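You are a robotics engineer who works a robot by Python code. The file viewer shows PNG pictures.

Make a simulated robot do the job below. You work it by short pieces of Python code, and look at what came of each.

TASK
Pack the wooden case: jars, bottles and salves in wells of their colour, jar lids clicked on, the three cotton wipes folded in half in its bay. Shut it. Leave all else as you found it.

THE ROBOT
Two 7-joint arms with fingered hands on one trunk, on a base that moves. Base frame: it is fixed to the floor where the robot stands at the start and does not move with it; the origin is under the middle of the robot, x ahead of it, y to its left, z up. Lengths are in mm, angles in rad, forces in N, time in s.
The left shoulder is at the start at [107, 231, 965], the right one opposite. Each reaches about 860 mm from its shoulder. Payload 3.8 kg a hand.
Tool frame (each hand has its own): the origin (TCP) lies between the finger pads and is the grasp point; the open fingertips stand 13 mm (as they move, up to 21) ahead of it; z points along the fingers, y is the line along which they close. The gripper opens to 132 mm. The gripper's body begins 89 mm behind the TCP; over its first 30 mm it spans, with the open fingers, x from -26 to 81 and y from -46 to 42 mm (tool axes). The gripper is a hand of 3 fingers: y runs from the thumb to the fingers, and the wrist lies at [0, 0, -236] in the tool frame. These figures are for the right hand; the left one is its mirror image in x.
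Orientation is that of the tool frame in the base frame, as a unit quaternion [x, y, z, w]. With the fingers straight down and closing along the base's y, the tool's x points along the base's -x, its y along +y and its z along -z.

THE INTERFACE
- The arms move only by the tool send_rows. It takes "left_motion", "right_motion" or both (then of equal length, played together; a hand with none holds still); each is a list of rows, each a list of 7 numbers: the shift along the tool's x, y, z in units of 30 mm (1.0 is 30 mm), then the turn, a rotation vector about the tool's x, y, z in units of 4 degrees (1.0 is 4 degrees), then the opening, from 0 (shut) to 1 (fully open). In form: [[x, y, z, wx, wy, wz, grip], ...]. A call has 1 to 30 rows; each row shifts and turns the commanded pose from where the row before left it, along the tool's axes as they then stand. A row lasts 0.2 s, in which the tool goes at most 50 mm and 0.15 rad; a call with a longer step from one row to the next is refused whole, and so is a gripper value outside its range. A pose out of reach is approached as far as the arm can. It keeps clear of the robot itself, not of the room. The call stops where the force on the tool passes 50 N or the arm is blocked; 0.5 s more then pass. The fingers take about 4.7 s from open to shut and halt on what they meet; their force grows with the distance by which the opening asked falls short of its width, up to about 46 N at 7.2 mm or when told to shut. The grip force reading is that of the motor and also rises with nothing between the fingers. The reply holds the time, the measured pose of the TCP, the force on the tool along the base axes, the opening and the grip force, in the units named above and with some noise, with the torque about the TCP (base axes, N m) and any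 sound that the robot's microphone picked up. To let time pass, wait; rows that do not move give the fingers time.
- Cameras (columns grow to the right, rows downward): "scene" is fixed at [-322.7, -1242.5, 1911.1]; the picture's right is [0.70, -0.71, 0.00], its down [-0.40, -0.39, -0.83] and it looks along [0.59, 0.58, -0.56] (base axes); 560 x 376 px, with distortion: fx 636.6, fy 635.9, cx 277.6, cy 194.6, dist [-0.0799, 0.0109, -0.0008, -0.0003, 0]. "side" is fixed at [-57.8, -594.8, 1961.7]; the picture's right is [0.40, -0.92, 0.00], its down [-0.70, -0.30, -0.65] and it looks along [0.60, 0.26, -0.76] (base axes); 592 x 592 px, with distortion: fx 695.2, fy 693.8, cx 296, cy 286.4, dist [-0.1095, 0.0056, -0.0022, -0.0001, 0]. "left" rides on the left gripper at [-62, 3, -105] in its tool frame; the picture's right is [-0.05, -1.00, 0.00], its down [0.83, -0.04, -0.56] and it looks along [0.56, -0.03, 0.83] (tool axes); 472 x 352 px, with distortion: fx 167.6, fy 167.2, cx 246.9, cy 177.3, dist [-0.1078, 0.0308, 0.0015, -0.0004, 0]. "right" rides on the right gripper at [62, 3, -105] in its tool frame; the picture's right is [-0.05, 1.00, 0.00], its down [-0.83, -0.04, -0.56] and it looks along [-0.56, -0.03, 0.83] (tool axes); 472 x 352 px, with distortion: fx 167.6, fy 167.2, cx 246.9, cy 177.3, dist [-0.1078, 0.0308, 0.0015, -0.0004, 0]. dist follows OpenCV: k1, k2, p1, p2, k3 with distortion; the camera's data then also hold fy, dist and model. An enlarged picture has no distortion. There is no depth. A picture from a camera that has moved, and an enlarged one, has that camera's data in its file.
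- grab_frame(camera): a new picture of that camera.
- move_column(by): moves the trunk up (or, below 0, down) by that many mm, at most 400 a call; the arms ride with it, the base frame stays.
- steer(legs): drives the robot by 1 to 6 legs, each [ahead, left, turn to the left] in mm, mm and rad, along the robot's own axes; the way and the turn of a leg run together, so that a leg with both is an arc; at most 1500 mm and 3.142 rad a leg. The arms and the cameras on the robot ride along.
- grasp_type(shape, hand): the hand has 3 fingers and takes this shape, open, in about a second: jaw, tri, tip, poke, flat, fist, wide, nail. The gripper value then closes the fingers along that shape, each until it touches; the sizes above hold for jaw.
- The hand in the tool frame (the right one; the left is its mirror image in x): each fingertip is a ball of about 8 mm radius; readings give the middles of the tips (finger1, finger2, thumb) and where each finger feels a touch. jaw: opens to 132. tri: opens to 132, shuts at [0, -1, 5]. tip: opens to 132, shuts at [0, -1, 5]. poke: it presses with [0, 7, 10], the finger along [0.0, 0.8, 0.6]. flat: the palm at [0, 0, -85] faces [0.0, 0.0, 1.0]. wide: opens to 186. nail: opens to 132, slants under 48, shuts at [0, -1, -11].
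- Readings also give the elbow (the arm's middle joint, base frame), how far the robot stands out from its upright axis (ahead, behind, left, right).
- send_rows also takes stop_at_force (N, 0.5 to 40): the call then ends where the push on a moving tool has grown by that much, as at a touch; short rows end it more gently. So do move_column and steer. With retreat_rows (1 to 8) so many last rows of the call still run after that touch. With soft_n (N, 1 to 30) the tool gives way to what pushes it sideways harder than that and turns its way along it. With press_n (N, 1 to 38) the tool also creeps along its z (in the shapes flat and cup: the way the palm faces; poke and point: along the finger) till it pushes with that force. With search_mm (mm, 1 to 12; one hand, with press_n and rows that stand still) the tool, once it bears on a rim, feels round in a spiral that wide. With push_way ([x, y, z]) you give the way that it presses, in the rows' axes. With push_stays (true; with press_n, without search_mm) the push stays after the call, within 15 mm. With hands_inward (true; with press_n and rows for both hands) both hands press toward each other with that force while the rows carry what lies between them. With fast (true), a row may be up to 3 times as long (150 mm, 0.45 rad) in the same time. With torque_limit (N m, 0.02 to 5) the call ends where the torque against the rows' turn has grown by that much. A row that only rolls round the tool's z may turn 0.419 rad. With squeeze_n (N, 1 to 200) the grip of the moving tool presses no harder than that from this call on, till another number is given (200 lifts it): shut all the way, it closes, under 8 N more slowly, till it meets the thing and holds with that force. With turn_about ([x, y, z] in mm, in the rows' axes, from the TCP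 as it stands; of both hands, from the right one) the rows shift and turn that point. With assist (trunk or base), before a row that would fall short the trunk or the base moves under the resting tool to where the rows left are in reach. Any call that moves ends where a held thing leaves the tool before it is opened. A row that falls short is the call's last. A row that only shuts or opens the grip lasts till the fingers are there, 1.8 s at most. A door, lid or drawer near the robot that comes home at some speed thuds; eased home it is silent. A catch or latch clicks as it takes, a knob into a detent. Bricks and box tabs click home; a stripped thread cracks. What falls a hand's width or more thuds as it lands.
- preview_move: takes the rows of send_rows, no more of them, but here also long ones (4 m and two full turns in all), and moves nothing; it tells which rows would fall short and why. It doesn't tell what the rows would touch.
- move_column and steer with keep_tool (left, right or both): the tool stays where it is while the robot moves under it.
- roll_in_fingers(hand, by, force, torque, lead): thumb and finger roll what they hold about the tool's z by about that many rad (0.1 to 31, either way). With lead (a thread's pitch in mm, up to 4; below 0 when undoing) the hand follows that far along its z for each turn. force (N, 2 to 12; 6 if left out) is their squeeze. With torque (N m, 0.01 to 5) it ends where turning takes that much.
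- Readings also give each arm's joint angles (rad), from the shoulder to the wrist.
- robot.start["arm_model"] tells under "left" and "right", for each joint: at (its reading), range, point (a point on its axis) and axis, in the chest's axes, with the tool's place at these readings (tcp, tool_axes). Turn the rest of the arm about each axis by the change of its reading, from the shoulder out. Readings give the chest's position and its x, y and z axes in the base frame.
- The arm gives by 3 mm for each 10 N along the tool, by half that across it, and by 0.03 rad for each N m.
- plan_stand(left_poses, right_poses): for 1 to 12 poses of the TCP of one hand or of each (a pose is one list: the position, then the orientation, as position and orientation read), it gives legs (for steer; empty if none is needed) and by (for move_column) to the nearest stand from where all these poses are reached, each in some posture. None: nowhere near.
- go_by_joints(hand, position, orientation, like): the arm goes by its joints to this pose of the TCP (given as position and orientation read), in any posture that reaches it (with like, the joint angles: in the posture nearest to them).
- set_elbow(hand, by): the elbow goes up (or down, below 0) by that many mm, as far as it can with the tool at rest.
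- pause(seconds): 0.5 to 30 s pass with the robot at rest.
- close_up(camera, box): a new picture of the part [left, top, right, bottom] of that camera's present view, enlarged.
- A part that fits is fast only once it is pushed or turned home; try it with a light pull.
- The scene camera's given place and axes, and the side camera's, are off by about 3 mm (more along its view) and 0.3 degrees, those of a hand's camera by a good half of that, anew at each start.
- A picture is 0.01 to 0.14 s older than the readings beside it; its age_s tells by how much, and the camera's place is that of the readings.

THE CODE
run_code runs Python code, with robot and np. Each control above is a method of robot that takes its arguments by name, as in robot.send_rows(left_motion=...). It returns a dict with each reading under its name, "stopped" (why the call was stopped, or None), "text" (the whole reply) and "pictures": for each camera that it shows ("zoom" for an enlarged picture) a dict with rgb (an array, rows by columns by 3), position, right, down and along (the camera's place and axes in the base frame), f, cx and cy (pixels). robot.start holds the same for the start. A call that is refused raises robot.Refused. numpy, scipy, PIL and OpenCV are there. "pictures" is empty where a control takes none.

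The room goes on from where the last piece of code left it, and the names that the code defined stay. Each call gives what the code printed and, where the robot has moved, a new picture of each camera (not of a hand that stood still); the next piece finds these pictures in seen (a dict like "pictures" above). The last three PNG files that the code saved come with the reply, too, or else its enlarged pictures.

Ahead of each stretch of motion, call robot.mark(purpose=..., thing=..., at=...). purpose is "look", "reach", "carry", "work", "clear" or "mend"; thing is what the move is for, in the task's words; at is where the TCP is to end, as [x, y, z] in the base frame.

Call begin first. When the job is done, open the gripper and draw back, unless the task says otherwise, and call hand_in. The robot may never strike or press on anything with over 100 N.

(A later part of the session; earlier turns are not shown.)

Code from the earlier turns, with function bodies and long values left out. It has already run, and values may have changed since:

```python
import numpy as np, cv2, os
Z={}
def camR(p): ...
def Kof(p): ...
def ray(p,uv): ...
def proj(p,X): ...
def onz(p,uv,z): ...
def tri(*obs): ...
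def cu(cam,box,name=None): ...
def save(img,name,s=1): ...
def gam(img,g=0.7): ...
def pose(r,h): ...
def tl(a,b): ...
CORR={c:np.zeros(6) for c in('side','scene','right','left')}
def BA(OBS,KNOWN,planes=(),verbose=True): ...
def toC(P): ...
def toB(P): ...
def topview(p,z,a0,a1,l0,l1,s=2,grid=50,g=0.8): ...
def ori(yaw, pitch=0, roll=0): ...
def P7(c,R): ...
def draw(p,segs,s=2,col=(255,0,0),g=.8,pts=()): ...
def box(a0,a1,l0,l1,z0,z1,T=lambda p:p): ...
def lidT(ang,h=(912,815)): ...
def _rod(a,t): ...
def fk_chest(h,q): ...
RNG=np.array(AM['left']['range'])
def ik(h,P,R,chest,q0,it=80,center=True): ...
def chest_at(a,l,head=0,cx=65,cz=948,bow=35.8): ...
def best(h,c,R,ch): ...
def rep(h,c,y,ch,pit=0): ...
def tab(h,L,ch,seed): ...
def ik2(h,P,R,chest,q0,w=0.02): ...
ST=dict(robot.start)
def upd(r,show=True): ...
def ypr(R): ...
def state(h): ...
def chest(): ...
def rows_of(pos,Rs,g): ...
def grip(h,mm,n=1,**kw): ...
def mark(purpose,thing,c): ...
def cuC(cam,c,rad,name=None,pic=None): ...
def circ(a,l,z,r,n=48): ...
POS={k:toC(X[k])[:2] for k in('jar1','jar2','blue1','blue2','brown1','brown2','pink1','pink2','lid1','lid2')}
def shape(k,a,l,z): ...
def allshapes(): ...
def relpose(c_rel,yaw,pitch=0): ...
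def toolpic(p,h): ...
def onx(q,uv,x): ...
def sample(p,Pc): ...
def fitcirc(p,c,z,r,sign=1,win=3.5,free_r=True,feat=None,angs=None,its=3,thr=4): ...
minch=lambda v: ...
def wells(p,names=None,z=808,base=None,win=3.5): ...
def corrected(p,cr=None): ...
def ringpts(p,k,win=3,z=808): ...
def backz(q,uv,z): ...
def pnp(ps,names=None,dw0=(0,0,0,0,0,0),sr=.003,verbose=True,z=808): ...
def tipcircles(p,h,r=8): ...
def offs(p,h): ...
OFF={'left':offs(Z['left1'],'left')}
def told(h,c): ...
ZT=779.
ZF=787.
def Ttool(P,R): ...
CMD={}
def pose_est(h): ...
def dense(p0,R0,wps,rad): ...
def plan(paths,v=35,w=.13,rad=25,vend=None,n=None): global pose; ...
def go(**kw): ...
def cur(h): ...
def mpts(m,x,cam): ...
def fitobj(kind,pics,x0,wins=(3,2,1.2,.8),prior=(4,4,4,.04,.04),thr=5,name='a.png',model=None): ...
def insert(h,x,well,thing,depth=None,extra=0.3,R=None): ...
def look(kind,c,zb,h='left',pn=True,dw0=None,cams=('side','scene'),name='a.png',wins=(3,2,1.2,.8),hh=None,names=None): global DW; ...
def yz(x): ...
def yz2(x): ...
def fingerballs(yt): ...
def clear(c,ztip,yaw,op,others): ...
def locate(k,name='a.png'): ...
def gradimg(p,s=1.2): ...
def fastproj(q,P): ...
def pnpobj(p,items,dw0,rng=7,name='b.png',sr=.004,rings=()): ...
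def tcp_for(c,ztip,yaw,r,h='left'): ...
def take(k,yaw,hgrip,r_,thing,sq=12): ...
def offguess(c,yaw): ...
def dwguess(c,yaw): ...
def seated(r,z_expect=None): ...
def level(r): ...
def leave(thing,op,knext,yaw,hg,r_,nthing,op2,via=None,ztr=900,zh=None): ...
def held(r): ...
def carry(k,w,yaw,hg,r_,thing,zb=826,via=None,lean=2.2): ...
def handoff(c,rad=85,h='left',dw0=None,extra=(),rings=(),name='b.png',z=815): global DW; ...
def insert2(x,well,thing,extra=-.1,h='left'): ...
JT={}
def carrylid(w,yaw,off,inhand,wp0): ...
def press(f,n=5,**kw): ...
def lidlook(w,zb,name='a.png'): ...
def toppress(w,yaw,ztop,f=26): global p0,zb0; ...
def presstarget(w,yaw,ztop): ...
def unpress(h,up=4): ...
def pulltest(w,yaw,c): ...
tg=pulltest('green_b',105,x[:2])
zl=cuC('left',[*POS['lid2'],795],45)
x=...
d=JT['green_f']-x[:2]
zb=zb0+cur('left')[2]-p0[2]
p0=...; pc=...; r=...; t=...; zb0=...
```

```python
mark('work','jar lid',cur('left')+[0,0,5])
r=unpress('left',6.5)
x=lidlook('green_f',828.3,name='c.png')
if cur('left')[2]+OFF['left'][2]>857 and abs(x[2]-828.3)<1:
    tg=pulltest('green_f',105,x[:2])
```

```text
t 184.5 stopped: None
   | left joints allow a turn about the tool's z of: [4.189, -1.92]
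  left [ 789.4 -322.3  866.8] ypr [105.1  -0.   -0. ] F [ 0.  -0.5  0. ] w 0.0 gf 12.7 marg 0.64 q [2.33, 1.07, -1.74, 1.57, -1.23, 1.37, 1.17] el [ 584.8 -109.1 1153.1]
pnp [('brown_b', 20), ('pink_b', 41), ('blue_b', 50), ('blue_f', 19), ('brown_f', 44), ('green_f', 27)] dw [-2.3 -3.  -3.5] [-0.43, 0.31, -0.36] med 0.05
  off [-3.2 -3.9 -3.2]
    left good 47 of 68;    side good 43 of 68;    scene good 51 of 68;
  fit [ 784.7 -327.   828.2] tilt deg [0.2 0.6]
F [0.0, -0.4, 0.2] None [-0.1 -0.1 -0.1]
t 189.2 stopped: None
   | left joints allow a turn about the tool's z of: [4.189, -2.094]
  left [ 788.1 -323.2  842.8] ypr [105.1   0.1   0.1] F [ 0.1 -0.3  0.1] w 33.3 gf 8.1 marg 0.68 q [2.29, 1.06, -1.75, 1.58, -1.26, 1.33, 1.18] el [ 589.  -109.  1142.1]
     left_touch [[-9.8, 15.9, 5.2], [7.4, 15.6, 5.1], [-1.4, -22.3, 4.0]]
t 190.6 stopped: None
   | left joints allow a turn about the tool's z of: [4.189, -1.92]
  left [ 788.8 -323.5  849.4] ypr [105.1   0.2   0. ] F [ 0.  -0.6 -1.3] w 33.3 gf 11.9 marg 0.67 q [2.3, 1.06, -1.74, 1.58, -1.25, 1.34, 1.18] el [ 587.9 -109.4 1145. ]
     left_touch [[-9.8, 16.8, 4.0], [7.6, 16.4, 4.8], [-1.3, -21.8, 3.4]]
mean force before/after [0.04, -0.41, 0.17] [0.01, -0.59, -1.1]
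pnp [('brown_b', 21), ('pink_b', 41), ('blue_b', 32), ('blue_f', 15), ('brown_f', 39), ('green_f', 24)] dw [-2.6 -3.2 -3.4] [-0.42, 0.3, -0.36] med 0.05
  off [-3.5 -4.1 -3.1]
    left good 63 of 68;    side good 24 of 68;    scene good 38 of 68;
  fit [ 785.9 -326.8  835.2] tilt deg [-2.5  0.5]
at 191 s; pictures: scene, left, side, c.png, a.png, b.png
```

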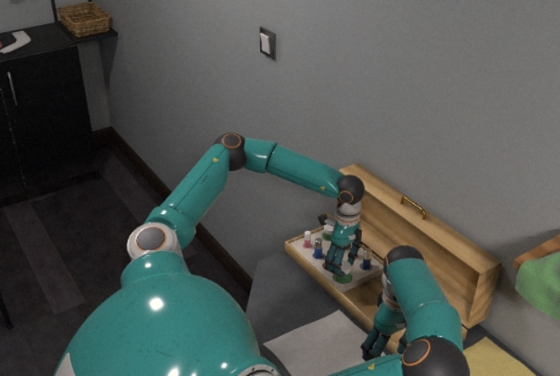

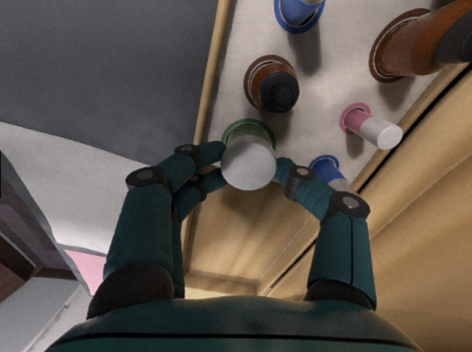

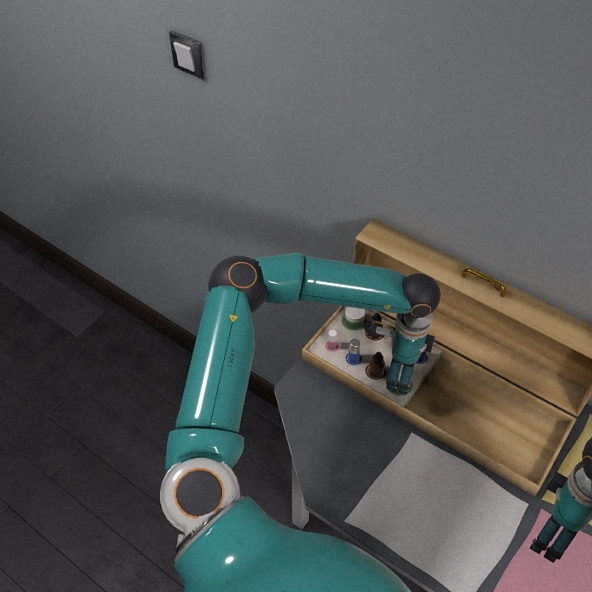

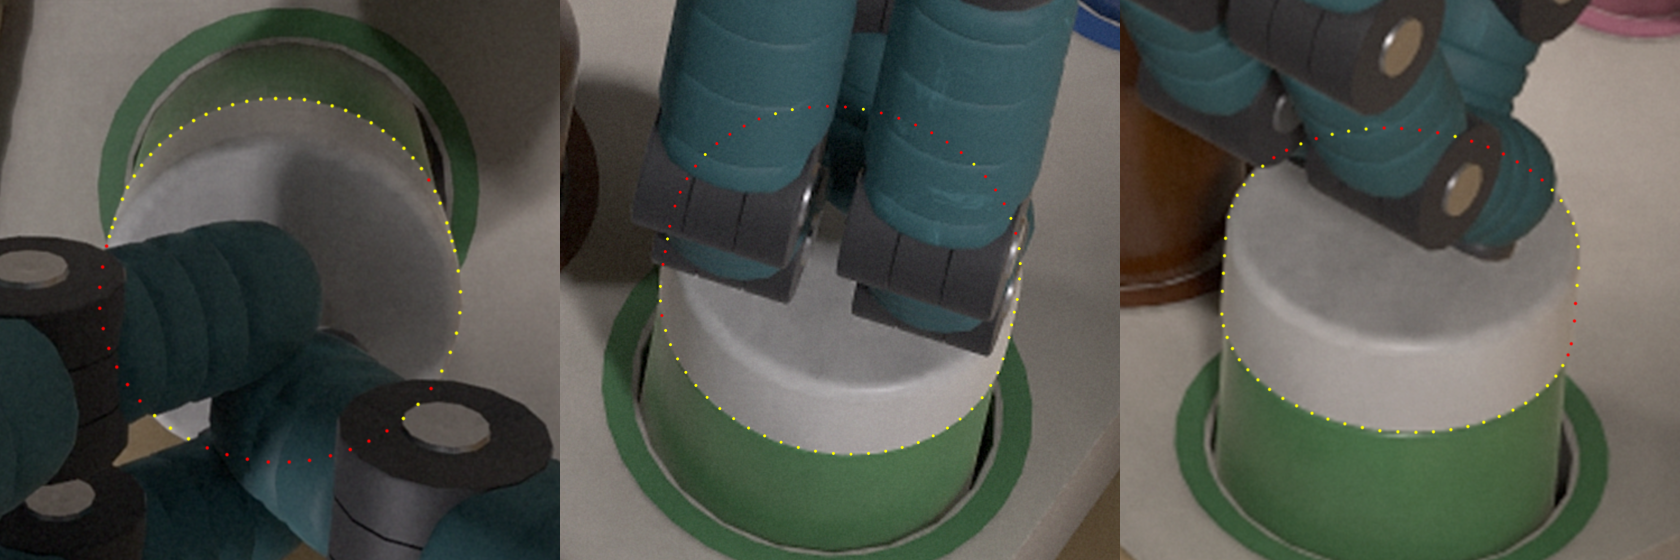

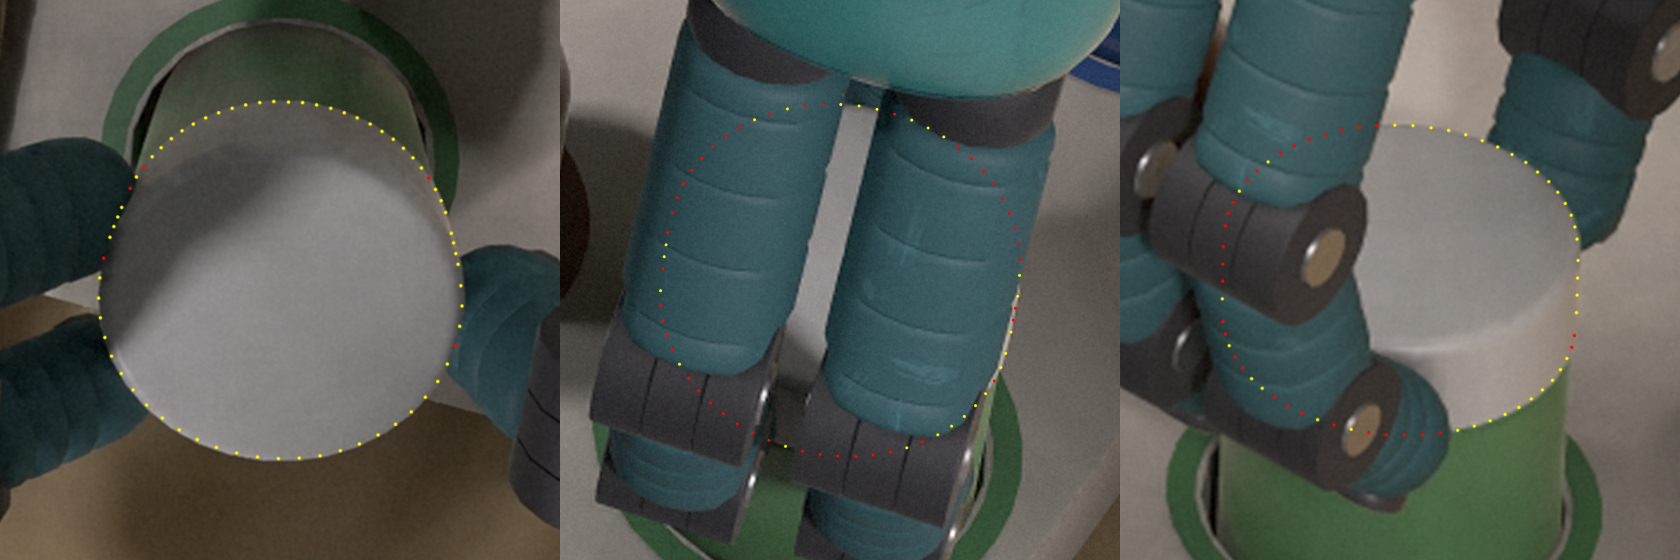

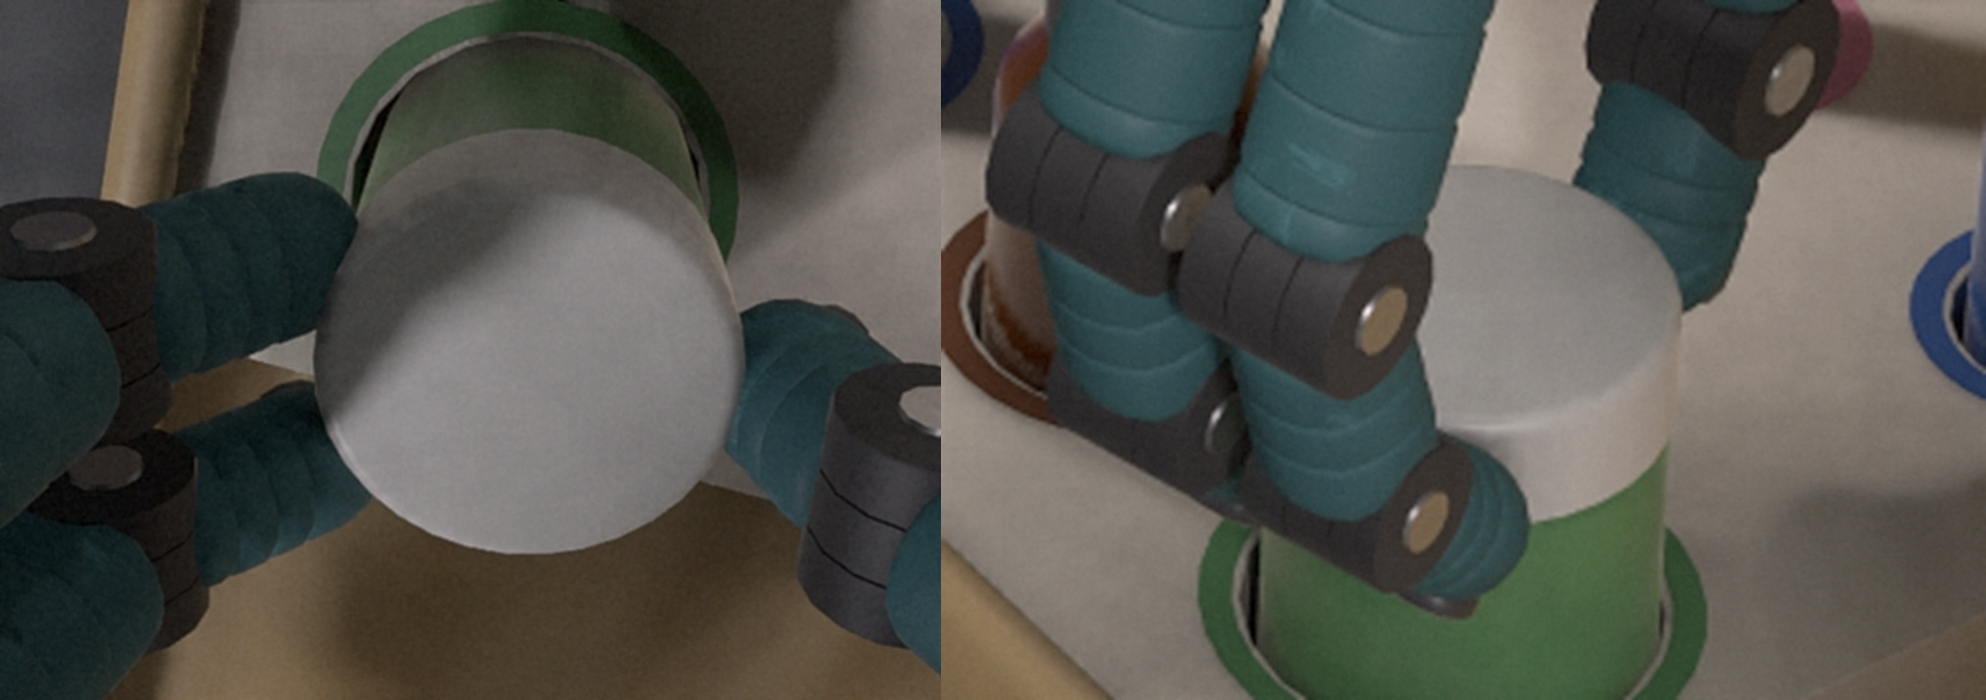

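```python
mark('work','jar lid',tg)
r=go(left=[(tg-[0,0,.6],None)],v=3.5,stop_at_force=5)
mark('clear','jar lid',cur('left')+[0,0,40])
r=grip('left',45)
def ona(q,uv,a):
    o,v=ray(q,uv);o=toC(o);v=toC(v);return o+v*(a-o[0])/v[0]
q=corrected(Z['scene3'])
for a in(985,995):
    Pw=ona(q,(1210/2,79/2),a);print('shelf meets wall',Pw,'front corner',toC(onz(q,(878/2,248/2),Pw[2])),'cloth corner',toC(onz(q,(882/2,372/2),Pw[2]-30)))
print('table back edge',toC(onz(q,(850/2,620/2),ZT)))
for k in range(3): pass
p=robot.grab_frame(camera='right')['pictures']['right'];p['cam']='right'
CORR['right']=np.zeros(6)
save(topview(p,779.5,450,1000,-1000,-350,1.6),'a.png')
zs=cuC('side',[613,-520,779],175);save(topview(zs,779.5,470,760,-700,-360,3,grid=25),'b.png')
```

```text
t 191.5 stopped: None
   | left joints allow a turn about the tool's z of: [4.189, -2.094]
  left [ 788.2 -323.3  842.7] ypr [105.1   0.2   0. ] F [ 0.  -0.2 -0.7] w 33.7 gf 11.8 marg 0.68 q [2.28, 1.06, -1.75, 1.58, -1.26, 1.33, 1.18] el [ 589.  -109.3 1142. ]
     left_touch [[-9.6, 16.5, 4.1], [7.5, 16.0, 5.0], [-1.4, -21.8, 4.1]]
t 192.7 stopped: None
   | left joints allow a turn about the tool's z of: [4.189, -2.094]
  left [ 788.2 -323.3  842.6] ypr [105.1   0.1   0.1] F [-0.2 -0.7  0.1] w 44.0 gf 0.0 marg 0.68 q [2.28, 1.06, -1.75, 1.58, -1.26, 1.33, 1.18] el [ 589.  -109.3 1142. ]
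shelf meets wall [ 985.  -805.5 1210.2] front corner [ 763.4 -803.  1210.2] cloth corner [ 735.9 -835.6 1180.2]
shelf meets wall [ 995.  -800.9 1203.4] front corner [ 771.3 -798.3 1203.4] cloth corner [ 743.2 -831.4 1173.4]
table back edge [ 981.8 -716.8  779. ]
at 193 s; pictures: scene, left, side, a.png, b.png
```

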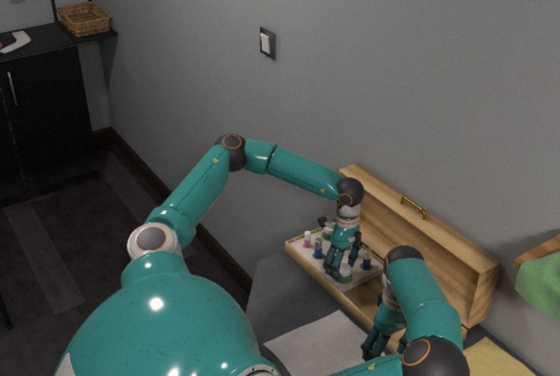

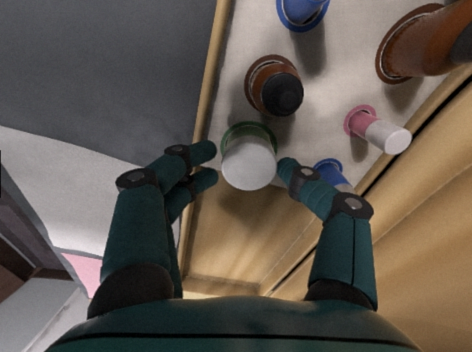

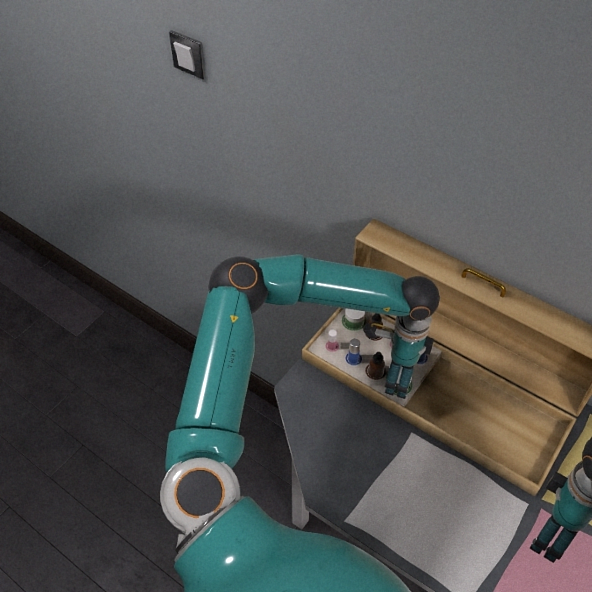

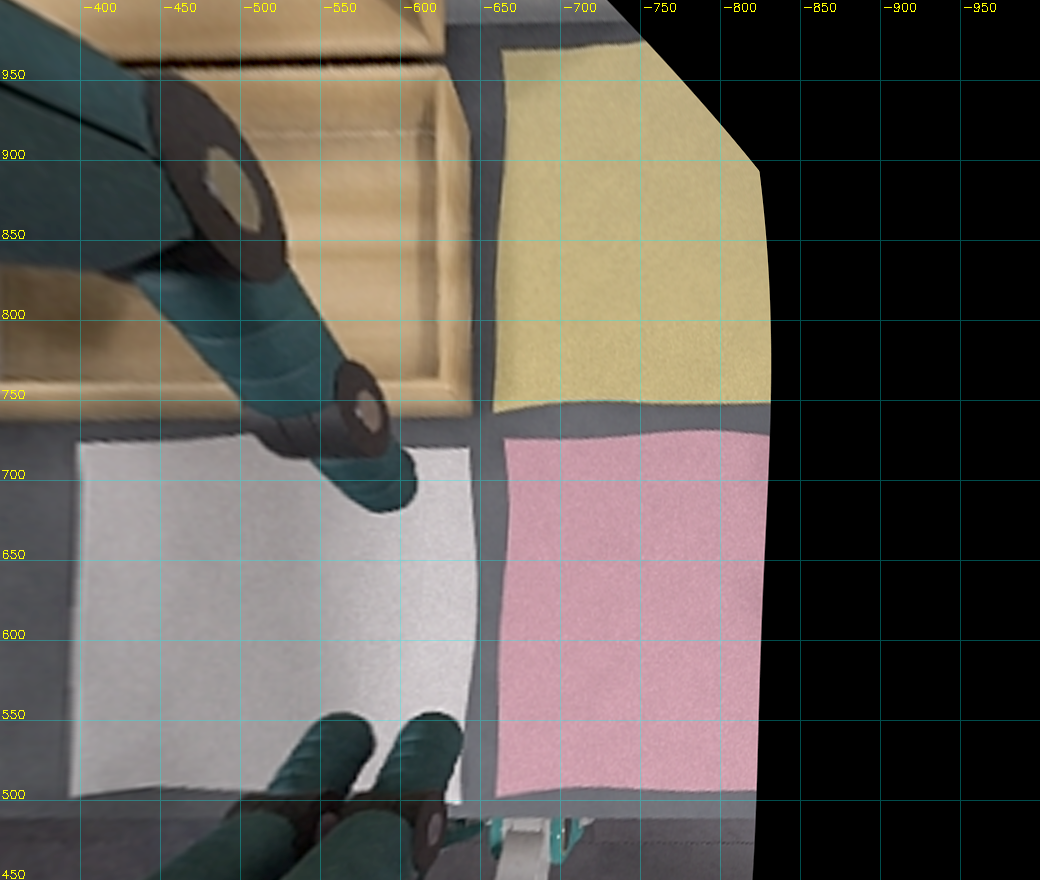

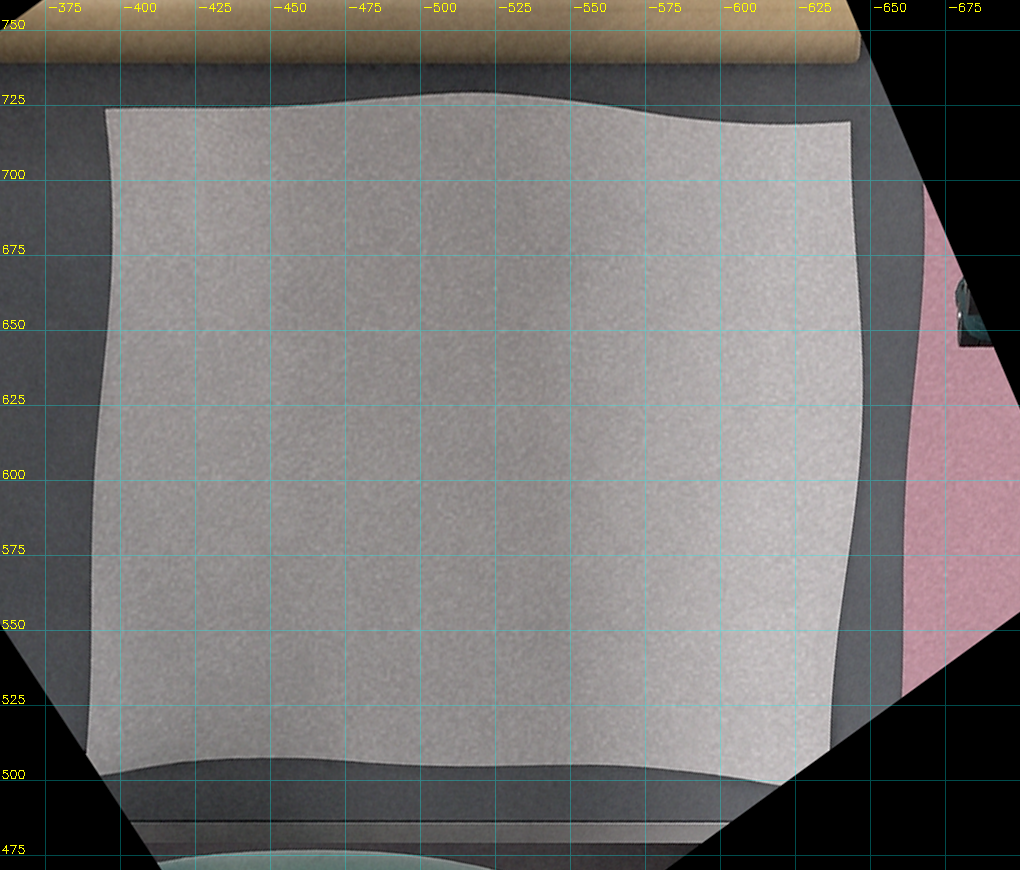

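```python
OFF['left']=np.array([-3.5,-0.5,-2.]);OFF['right']=np.array([0.,0,0])
CL=np.array([614,-425.]);CRr=np.array([610.5,-613.])
pl=cur('left');pr_=cur('right');tl_=told('left',[*CL,830]);tr_=told('right',[*CRr,830])
mark('reach','white wipe',tl_-[0,0,36])
r=go(left=[([pl[0],pl[1],885],ori(105)),([tl_[0]+25,tl_[1]+12,880],ori(90)),(tl_,ori(90))],
     right=[(pr_+[0,8,-10],ori(90)),([tr_[0],tr_[1]-10,880],ori(90)),(tr_,ori(90))],v=[16,32,15],rad=[14,25],gl=34,gr=34,gfrom=1)
ims=[]
for h in('left','right'):
    p=robot.grab_frame(camera=h)['pictures'][h];p['cam']=h;Z[h+'C']=p
    ims.append(topview(p,779.5,470,760,-700,-340,2.4,grid=25))
save(np.hstack(ims),'a.png')
```

```text
t 195.8 stopped: None
   | right hand out of reach, approached as far as the arm can: row 13 (row 13: joint 2 at its end (1 is at the shoulder); short by 13.0 mm and 0.0 rad)
   | left joints allow a turn about the tool's z of: [4.538, -1.745]
   | right joints allow a turn about the tool's z of: [4.712, -1.222]
  left [ 619.2 -423.5  834.9] ypr [90.3  0.2  0. ] F [-0.1 -0.4 -0.2] w 34.3 gf 0.0 marg 0.36 q [2.4, 0.97, -1.73, 2.15, -1.34, 1.21, 1.59] el [ 594.3 -141.7 1168.9]
  right [ 611.1 -617.9  846.5] ypr [89.9 -0.   0.3] F [-0.2 -0.2  0.2] w 34.0 gf 0.1 marg 0.00 q [-0.8, 2.56, 1.48, 2.14, 1.83, -1.31, -1.73] el [ 537.4 -900.3 1150.9]
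at 196 s; pictures: scene, right, left, side, a.png
```

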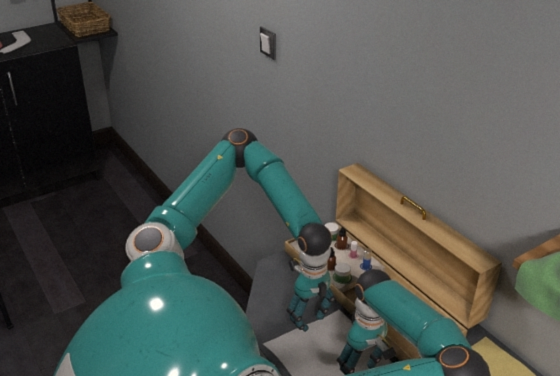

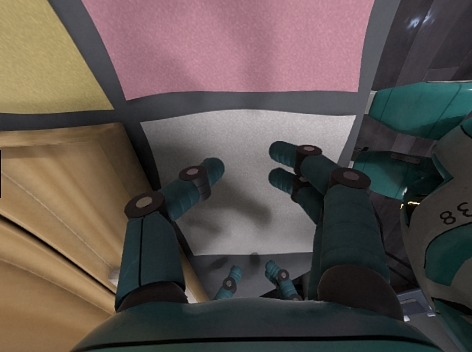

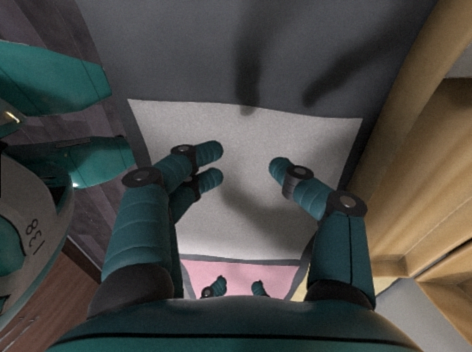

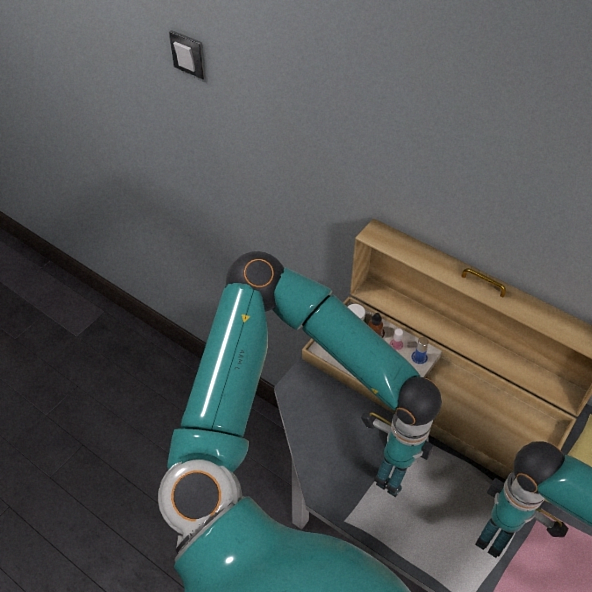

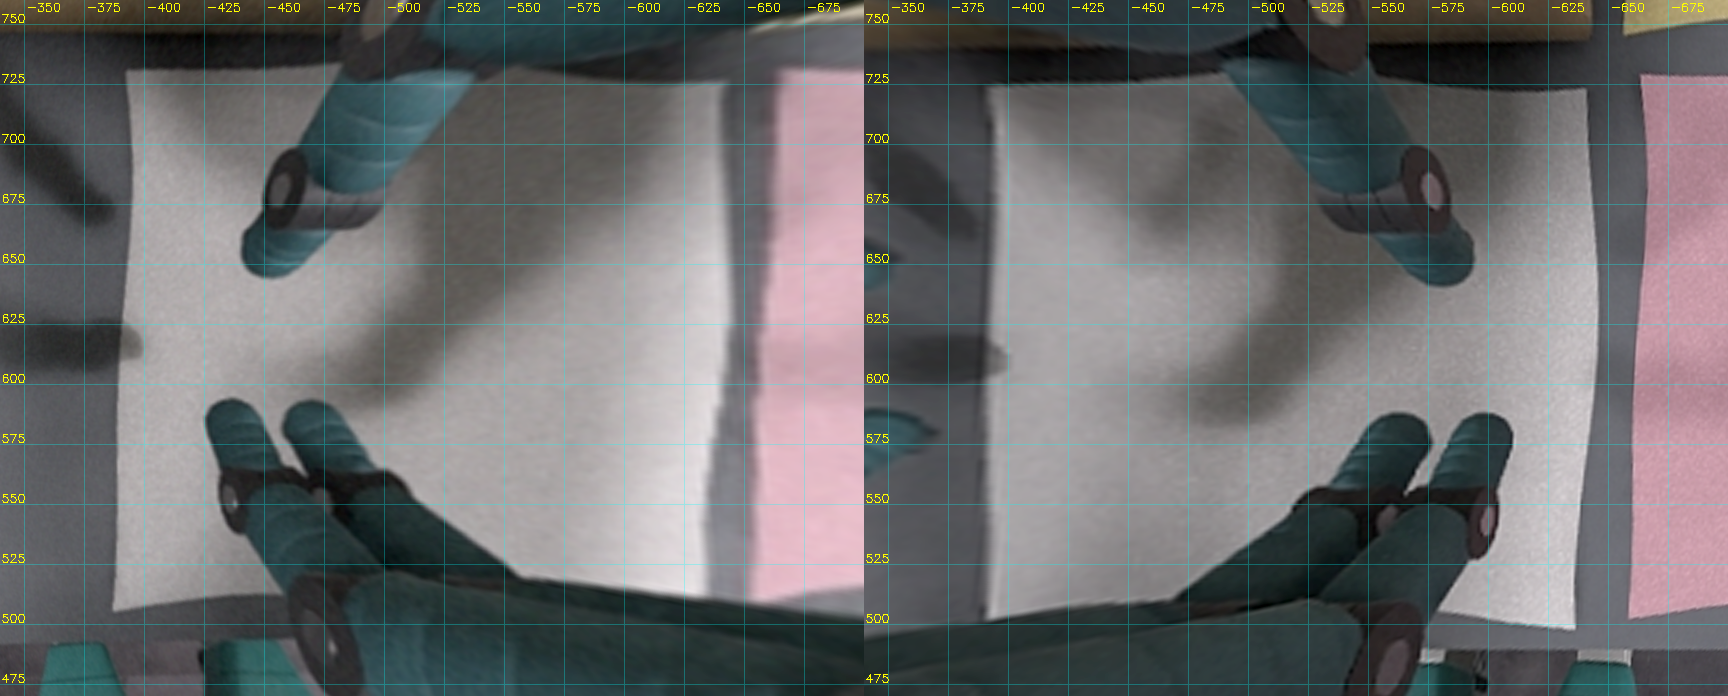

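```python
ch=chest();CMD.pop('right',None)
def nullcurve(h,P,R,q0,sgn,n=200,step=.05,lim=False):
    cp,cR=ch;Pt=cR.T@(P-cp);Rt=cR.T@R.as_matrix();q=np.array(q0,float);out=[];prev=None
    for i in range(n):
        for k in range(4):
            p,Rr,pts,ax=fk_chest(h,q);e=np.r_[(Pt-p)/300,cv2.Rodrigues(Rt@Rr.T)[0].ravel()];J=np.vstack([np.cross(ax,p-pts).T/300,ax.T]);q=q+np.linalg.pinv(J)@e
        v=np.linalg.svd(J)[2][-1]
        if prev is None: v=v*np.sign(v[0])*sgn
        elif v@prev<0: v=-v
        prev=v;out.append((q.copy(),np.minimum(q-RNG[:,0],RNG[:,1]-q).min(),toC(cR@pts[3]+cp)));q=q+v*step
    return out
P,R=pose(ST,'right')
for o in nullcurve('right',P,R,ST['right_joint angles'],1,150)[::6]: print(np.round(o[0],2).tolist(),'%.2f'%o[1],o[2])
rows=go(right=[(told('right',[*CRr,794]),ori(90))],preview=True)
```

```text
[-0.8, 2.56, 1.48, 2.15, 1.83, -1.31, -1.73] 0.00 [ 537.7 -901.  1151. ]
[-0.62, 2.58, 1.28, 2.15, 1.9, -1.2, -1.76] -0.02 [ 530.4 -890.1 1180.3]
[-0.45, 2.62, 1.09, 2.15, 1.99, -1.09, -1.81] -0.06 [ 521.2 -874.9 1209.3]
[-0.29, 2.69, 0.91, 2.16, 2.09, -0.97, -1.88] -0.12 [ 510.1 -854.4 1237.4]
[-0.16, 2.78, 0.74, 2.16, 2.22, -0.86, -1.97] -0.21 [ 497.2 -828.8 1263.2]
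[-0.06, 2.88, 0.61, 2.17, 2.37, -0.75, -2.1] -0.31 [ 483.5 -799.4 1284.5]
[0.02, 2.98, 0.5, 2.17, 2.54, -0.67, -2.25] -0.41 [ 470.2 -769.  1299.9]
[0.08, 3.08, 0.41, 2.18, 2.74, -0.61, -2.42] -0.51 [ 458.1 -739.6 1309.8]
[0.12, 3.17, 0.33, 2.18, 2.94, -0.58, -2.6] -0.61 [ 447.1 -711.6 1315.2]
[0.15, 3.26, 0.27, 2.18, 3.14, -0.57, -2.79] -0.70 [ 437.  -684.3 1317. ]
[0.17, 3.36, 0.21, 2.18, 3.34, -0.58, -2.98] -0.79 [ 427.3 -656.8 1315.7]
[0.19, 3.46, 0.15, 2.18, 3.54, -0.61, -3.16] -0.89 [ 417.6 -627.8 1310.7]
[0.21, 3.57, 0.08, 2.19, 3.74, -0.67, -3.34] -1.00 [ 407.9 -596.4 1301. ]
[0.21, 3.7, 0.0, 2.19, 3.92, -0.76, -3.5] -1.13 [ 398.2 -562.2 1284.9]
[0.2, 3.84, -0.09, 2.18, 4.08, -0.88, -3.64] -1.28 [ 389.2 -526.2 1260.4]
[0.18, 4.0, -0.2, 2.18, 4.22, -1.02, -3.75] -1.43 [ 382.3 -491.9 1227.3]
[0.12, 4.16, -0.33, 2.18, 4.34, -1.18, -3.83] -1.59 [ 378.5 -463.1 1187.4]
[0.03, 4.3, -0.49, 2.17, 4.43, -1.34, -3.89] -1.73 [ 377.9 -442.8 1145.5]
[-0.1, 4.41, -0.67, 2.17, 4.51, -1.47, -3.92] -1.84 [ 379.8 -431.2 1106.8]
[-0.27, 4.49, -0.87, 2.16, 4.57, -1.59, -3.94] -1.92 [ 382.9 -426.2 1074.1]
[-0.44, 4.54, -1.08, 2.15, 4.62, -1.69, -3.95] -1.97 [ 386.3 -425.3 1046.9]
[-0.63, 4.57, -1.29, 2.15, 4.67, -1.77, -3.96] -2.00 [ 389.9 -426.9 1023.7]
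[-0.82, 4.58, -1.5, 2.14, 4.72, -1.85, -3.96] -2.01 [ 393.6 -430.3 1002.8]
[-1.01, 4.58, -1.71, 2.15, 4.77, -1.92, -3.96] -2.01 [ 397.6 -435.3  982.8]
[-1.2, 4.56, -1.93, 2.15, 4.82, -2.0, -3.95] -1.99 [ 402.1 -442.4  962.5]
3 rows; right hand would fall short: row 1, 2, 3 (row 1: joint 2 at its end (1 is at the shoulder); short by 8.0 mm and 0.0 rad; another posture of the arm reaches the last pose; with assist the robot looks for a place from which the rows are in reach)
right fingertips at the last pose, as now bent (base frame): [[435.0, -738.0, 789.0], [440.0, -714.0, 789.0], [487.0, -737.0, 790.0]]
at 196 s; pictures: scene, side
```

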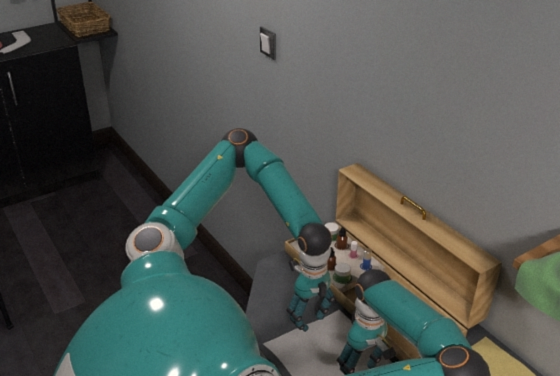

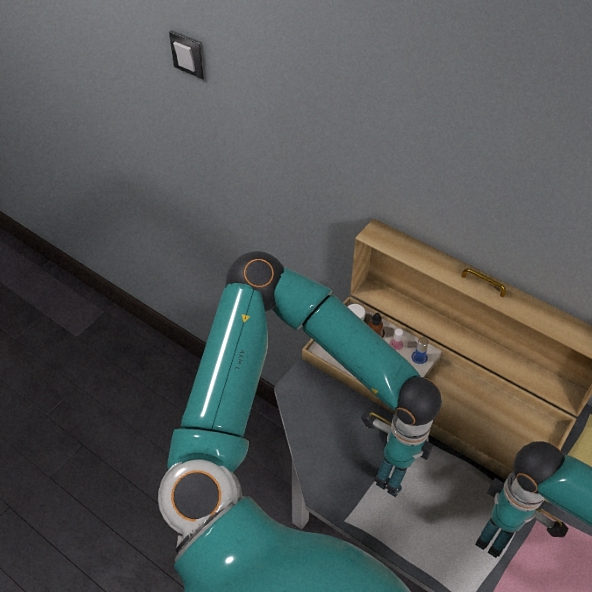

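```python
sR=[2.2,1.1,-1.6,2.2,1.8,-1.4,-1.6]
def sim(h,q0,q1,n=11):
    for u in np.linspace(0,1,n):
        q=np.array(q0)*(1-u)+np.array(q1)*u;p,Rr,pts,ax=fk_chest(h,q);W_=lambda x:toC(ch[1]@x+ch[0])
        print('   tcp',W_(p),'wrist',W_(pts[5]),'elbow',W_(pts[3]))
qn=ST['right_joint angles']
for c in([612,-616,900],[612,-680,930]):
    q,e,m,el=ik2('right',toB(c),ori(90),ch,sR);print(c,np.round(q,2).tolist(),'%.1f %.2f'%(e,m),toC(el));sim('right',qn,q,9)
for c in([610,-690,950],[560,-760,950],[600,-800,900]):
    q,e,m,el=ik2('right',toB(c),ori(90),ch,[0,2.4,.8,2.1,2.2,-1.3,-2.1]);print(c)
    for o in nullcurve('right',toB(c),ori(90),q,1,130)[::10]: print('  ',np.round(o[0],2).tolist(),'%.2f'%o[1],o[2])
```

```text
[612, -616, 900] [2.33, 1.25, -1.48, 2.25, 1.91, -1.45, -1.64] 0.0 0.26 [ 562.4 -909.7 1163.1]
   tcp [ 611.  -617.8  846.1] wrist [ 611.5 -619.3 1082.4] elbow [ 537.8 -901.  1150.7]
   tcp [ 648.9 -710.2  887.1] wrist [ 618.2 -681.3 1119.7] elbow [ 481.2 -935.1 1198.8]
   tcp [ 658.2 -782.8  919.1] wrist [ 613.6 -749.7 1148.9] elbow [ 423.4 -973.6 1205. ]
   tcp [ 653.9 -818.3  924.2] wrist [ 605.6 -805.6 1155.2] elbow [  386.7 -1008.4  1175.6]
   tcp [ 651.8 -807.9  910. ] wrist [ 607.6 -830.5 1141.1] elbow [  385.1 -1030.   1128.6]
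   tcp [ 652.1 -758.3  895.4] wrist [ 622.1 -813.9 1123.2] elbow [  419.5 -1031.   1088.2]
   tcp [ 644.9 -691.6  891.1] wrist [ 636.2 -759.6 1117.3] elbow [  476.  -1008.6  1075.6]
   tcp [ 627.3 -636.8  893.8] wrist [ 634.  -685.6 1125. ] elbow [ 531.7 -965.7 1101.6]
   tcp [ 612. -616.  900.] wrist [ 612.  -616.  1136.4] elbow [ 562.4 -909.7 1163.1]
[612, -680, 930] [2.37, 1.48, -1.46, 2.28, 1.98, -1.53, -1.83] 0.0 0.24 [ 509.7 -961.  1166.6]
   tcp [ 611.  -617.8  846.1] wrist [ 611.5 -619.3 1082.4] elbow [ 537.8 -901.  1150.7]
   tcp [ 644.9 -705.3  886.9] wrist [ 616.  -671.8 1119.1] elbow [ 485.7 -927.8 1202.3]
   tcp [ 653.4 -777.4  923.6] wrist [ 611.4 -733.  1151.9] elbow [ 429.2 -960.9 1217.3]
   tcp [ 646.9 -819.9  937.6] wrist [ 601.9 -787.8 1167.4] elbow [ 387.6 -993.9 1199.5]
   tcp [ 640.2 -824.8  931.1] wrist [ 598.3 -820.9 1163.7] elbow [  374.4 -1019.1  1162.5]
   tcp [ 638.  -795.5  919.3] wrist [ 606.  -821.8 1152.1] elbow [  392.5 -1029.7  1126. ]
   tcp [ 634.4 -747.4  914.5] wrist [ 618.3 -790.3 1146.4] elbow [  433.4 -1022.3  1108.7]
   tcp [ 624.4 -702.6  918.6] wrist [ 622.7 -737.  1152.5] elbow [ 479.2 -997.7 1122.1]
   tcp [ 612. -680.  930.] wrist [ 612.  -680.  1166.4] elbow [ 509.7 -961.  1166.6]
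[610, -690, 950]
   [-0.46, 2.32, 1.38, 2.11, 2.09, -1.51, -1.98] 0.25 [ 467.9 -953.1 1190.5]
   [-0.15, 2.36, 1.03, 2.11, 2.18, -1.39, -2.06] 0.20 [ 450.9 -940.5 1223.4]
   [0.12, 2.47, 0.69, 2.13, 2.31, -1.25, -2.17] 0.09 [ 429.2 -916.1 1261.6]
   [0.31, 2.66, 0.41, 2.14, 2.5, -1.09, -2.36] -0.09 [ 403.  -872.3 1302.1]
   [0.41, 2.88, 0.2, 2.14, 2.76, -0.97, -2.61] -0.32 [ 379.5 -812.4 1332.4]
   [0.44, 3.11, 0.04, 2.14, 3.04, -0.91, -2.9] -0.54 [ 363.5 -746.8 1345.9]
   [0.44, 3.33, -0.1, 2.14, 3.34, -0.92, -3.21] -0.77 [ 355.5 -679.5 1343.2]
   [0.39, 3.56, -0.25, 2.14, 3.62, -1.01, -3.49] -1.00 [ 356.  -611.1 1323.3]
   [0.3, 3.8, -0.43, 2.14, 3.87, -1.16, -3.75] -1.24 [ 366.7 -546.  1284.1]
   [0.14, 4.02, -0.66, 2.13, 4.07, -1.37, -3.94] -1.46 [ 387.2 -495.  1228.8]
   [-0.09, 4.18, -0.95, 2.12, 4.22, -1.58, -4.08] -1.62 [ 412.2 -466.3 1169.3]
   [-0.37, 4.27, -1.28, 2.11, 4.33, -1.78, -4.17] -1.71 [ 436.7 -457.  1114.6]
   [-0.67, 4.3, -1.61, 2.1, 4.42, -1.96, -4.24] -1.73 [ 459.9 -461.6 1065. ]
[560, -760, 950]
   [-0.21, 2.03, 1.18, 2.29, 2.11, -1.6, -2.06] 0.23 [  398.3 -1010.4  1161.7]
   [0.14, 2.05, 0.83, 2.3, 2.15, -1.56, -2.08] 0.21 [  392.1 -1007.2  1173.5]
   [0.46, 2.12, 0.47, 2.32, 2.19, -1.48, -2.13] 0.20 [ 380.7 -999.3 1194.8]
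   [0.69, 2.31, 0.16, 2.33, 2.3, -1.32, -2.27] 0.18 [ 355.1 -970.6 1242. ]
   [0.73, 2.59, -0.02, 2.33, 2.48, -1.11, -2.5] -0.03 [ 327.  -910.9 1297.7]
   [0.69, 2.86, -0.14, 2.33, 2.73, -0.96, -2.79] -0.29 [ 312.2 -839.1 1334.1]
   [0.64, 3.09, -0.24, 2.33, 3.0, -0.89, -3.1] -0.53 [ 309.9 -766.8 1350.3]
   [0.57, 3.32, -0.35, 2.32, 3.29, -0.89, -3.42] -0.75 [ 317.7 -696.3 1349.8]
   [0.46, 3.54, -0.47, 2.32, 3.57, -0.97, -3.72] -0.97 [ 335.4 -627.3 1332.7]
   [0.32, 3.75, -0.64, 2.31, 3.81, -1.11, -3.99] -1.19 [ 363.5 -563.4 1296.9]
   [0.11, 3.95, -0.85, 2.3, 4.0, -1.31, -4.21] -1.38 [ 399.3 -514.5 1244.6]
   [-0.15, 4.08, -1.12, 2.29, 4.14, -1.52, -4.37] -1.52 [ 436.2 -487.7 1185.1]
   [-0.45, 4.15, -1.42, 2.28, 4.24, -1.73, -4.49] -1.58 [ 469.6 -481.4 1125.9]
[600, -800, 900]
   [-0.3, 1.99, 1.03, 2.2, 1.94, -1.5, -2.23] 0.31 [  395.2 -1017.8  1147. ]
   [0.05, 2.02, 0.67, 2.22, 1.98, -1.46, -2.25] 0.30 [  393.  -1015.   1156.6]
   [0.37, 2.09, 0.32, 2.24, 2.03, -1.38, -2.28] 0.28 [  387.6 -1006.2  1179. ]
   [0.53, 2.31, 0.04, 2.25, 2.17, -1.17, -2.41] 0.25 [ 375.  -969.2 1237.4]
   [0.51, 2.59, -0.1, 2.24, 2.39, -0.94, -2.63] -0.02 [ 368.8 -906.8 1293.3]
   [0.45, 2.83, -0.21, 2.24, 2.68, -0.8, -2.91] -0.26 [ 371.9 -841.  1325.5]
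   [0.39, 3.03, -0.29, 2.24, 2.99, -0.73, -3.21] -0.46 [ 380.7 -779.7 1338.8]
   [0.32, 3.21, -0.38, 2.23, 3.31, -0.73, -3.53] -0.65 [ 393.7 -721.5 1338.2]
   [0.22, 3.4, -0.49, 2.23, 3.62, -0.8, -3.83] -0.84 [ 411.6 -662.8 1323.9]
   [0.09, 3.6, -0.63, 2.22, 3.9, -0.95, -4.1] -1.09 [ 435.7 -603.8 1291.3]
   [-0.1, 3.79, -0.83, 2.21, 4.13, -1.17, -4.3] -1.30 [ 464.4 -553.7 1238.4]
   [-0.34, 3.94, -1.08, 2.2, 4.3, -1.41, -4.43] -1.44 [ 492.4 -523.3 1172.6]
   [-0.62, 4.03, -1.36, 2.19, 4.43, -1.65, -4.52] -1.57 [ 515.5 -514.9 1104.3]
at 196 s; pictures: none, as the robot has not moved
```

```python
t=np.array([612,-616,860.]);q,e,m,el=ik2('right',toB(t),ori(90),ch,sR);print(q,m);sim('right',qn,q,7)
mark('mend','white wipe',t)
try:
    r=upd(robot.go_by_joints(hand='right',position=[float(x) for x in toB(t)],orientation=[float(x) for x in ori(90).as_quat()],like=[float(x) for x in q]))
except robot.Refused as e: print('refused',e)
CMD.clear()
```

```text
[ 2.3  1.2 -1.5  2.3  1.8 -1.4 -1.6] 0.22816323950345252
   tcp [ 611.  -617.8  846.1] wrist [ 611.5 -619.3 1082.4] elbow [ 537.8 -901.  1150.7]
   tcp [ 655.4 -740.6  894.1] wrist [ 618.4 -706.8 1125.1] elbow [ 461.4 -949.  1203.5]
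   tcp [ 656.6 -816.5  912.6] wrist [ 608.9 -793.  1142.9] elbow [ 396.5 -999.3 1185.1]
   tcp [ 652.7 -812.3  889.6] wrist [ 609.  -831.8 1121.1] elbow [  386.1 -1031.3  1123.6]
   tcp [ 651.4 -737.3  865.2] wrist [ 628.2 -797.1 1092.7] elbow [  437.8 -1026.8  1072. ]
   tcp [ 633.3 -650.   858.5] wrist [ 636.3 -707.3 1087.8] elbow [ 517.6 -981.6 1076.1]
   tcp [ 612. -616.  860.] wrist [ 612.  -616.  1096.4] elbow [ 570.7 -907.9 1146.8]
t 202.1 stopped: None
  left [ 619.2 -423.4  835.6] ypr [90.3  0.1 -0.1] F [ 0.1 -0.2  0. ] w 34.3 gf 0.1 marg 0.36 q [2.4, 0.97, -1.72, 2.15, -1.34, 1.21, 1.59] el [ 594.2 -141.9 1170. ]
  right [ 611.8 -616.3  859.8] ypr [89.9  0.1 -0.1] F [-0.  -0.4  0. ] w 34.0 gf 0.1 marg 0.23 q [2.21, 1.23, -1.47, 2.29, 1.79, -1.41, -1.6] el [ 572.3 -910.3 1136.8]
at 202 s; pictures: scene, right, side
```

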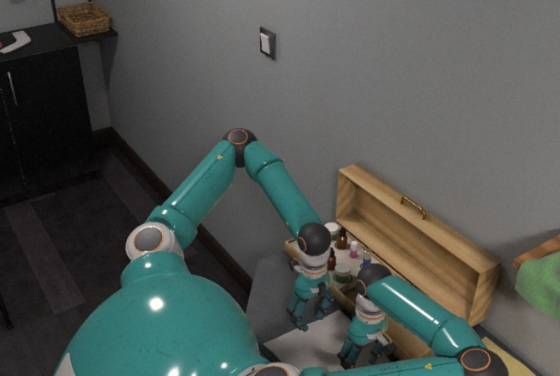

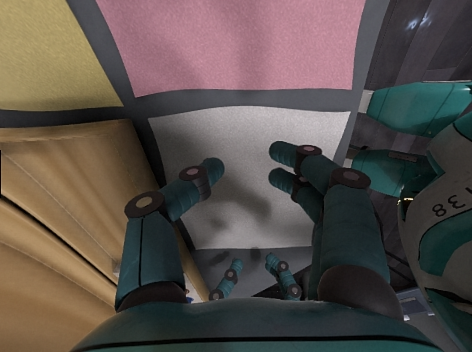

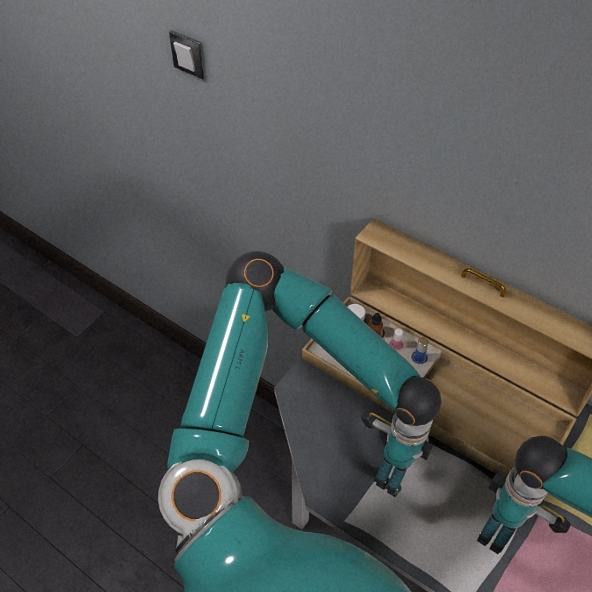

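```python
def clothmask(im,col):
    f=im.astype(float)+1;R_,G,B=f[...,0],f[...,1],f[...,2];s=R_+G+B
    if col=='white': return (np.ptp(f,axis=-1)/s<.035)&(s>290)
    if col=='pink': return ((R_-G)/s>.045)&((B-G)/s>0.005)
    if col=='yellow': return ((G-B)/s>.09)&((R_-G)/s<.045)
def corner(p,guess,z=779.5,sz=22):
    im=topview(p,z,guess[0]-sz,guess[0]+sz,guess[1]-sz,guess[1]+sz,6,grid=5);return im
p=cuC('right',[610,-625,779],130);Z['rC']=p
pL_=cuC('left',[612,-410,779],135)
save(np.vstack([np.hstack([corner(p,(720,-643)),corner(p,(497,-636)),corner(p,(725,-666)),corner(p,(502,-660))]),np.hstack([corner(pL_,(727,-395)),corner(pL_,(504,-389)),corner(zs,(724,-395)),corner(zs,(720,-643))])]),'a.png',1.6)
def both(wps,dl=0,lL=None,lR=None):
    """wps: (a,z,pitch) in the world; hands at their own l"""
    return [(told('left',[a,lL,z]),ori(90,p_)) for a,z,p_ in wps],[(told('right',[a,lR,z]),ori(90,p_)) for a,z,p_ in wps]
OFF['left']=np.array([-5.5,-2,-2.2])
L1,R1=both([(612,793,0),(615,925,5)],lL=-425,lR=-613);L2,R2=both([(760,930,22),(893,890,30),(850,862,30),(795,818,30)],lL=-407,lR=-595)
rows=go(left=L1+L2,right=R1+R2,v=40,preview=True)
for (c,R) in R1+R2:
    q,e,m,el=ik2('right',toB(c),R,ch,ST['right_joint angles']);print(c,'%.2f'%m,toC(el))
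```

```text
17 rows; every row is in reach
left fingertips at the last pose, as now bent (base frame): [[677.0, -555.0, 803.0], [672.0, -578.0, 803.0], [717.0, -577.0, 830.0]]
right fingertips at the last pose, as now bent (base frame): [[625.0, -761.0, 801.0], [630.0, -738.0, 801.0], [670.0, -759.0, 827.0]]
[ 612. -613.  793.] 0.22 [ 587.1 -896.9 1119.9]
[ 615. -613.  925.] 0.23 [ 557.9 -909.6 1172.6]
[ 760. -595.  930.] 0.51 [ 583.8 -880.7 1159.8]
[ 893. -595.  890.] 0.67 [ 617.6 -849.4 1095.6]
[ 850. -595.  862.] 0.70 [ 609.3 -865.7 1100.3]
[ 795. -595.  818.] 0.48 [ 604.6 -873.6 1103.9]
at 202 s; pictures: scene, side, a.png
```

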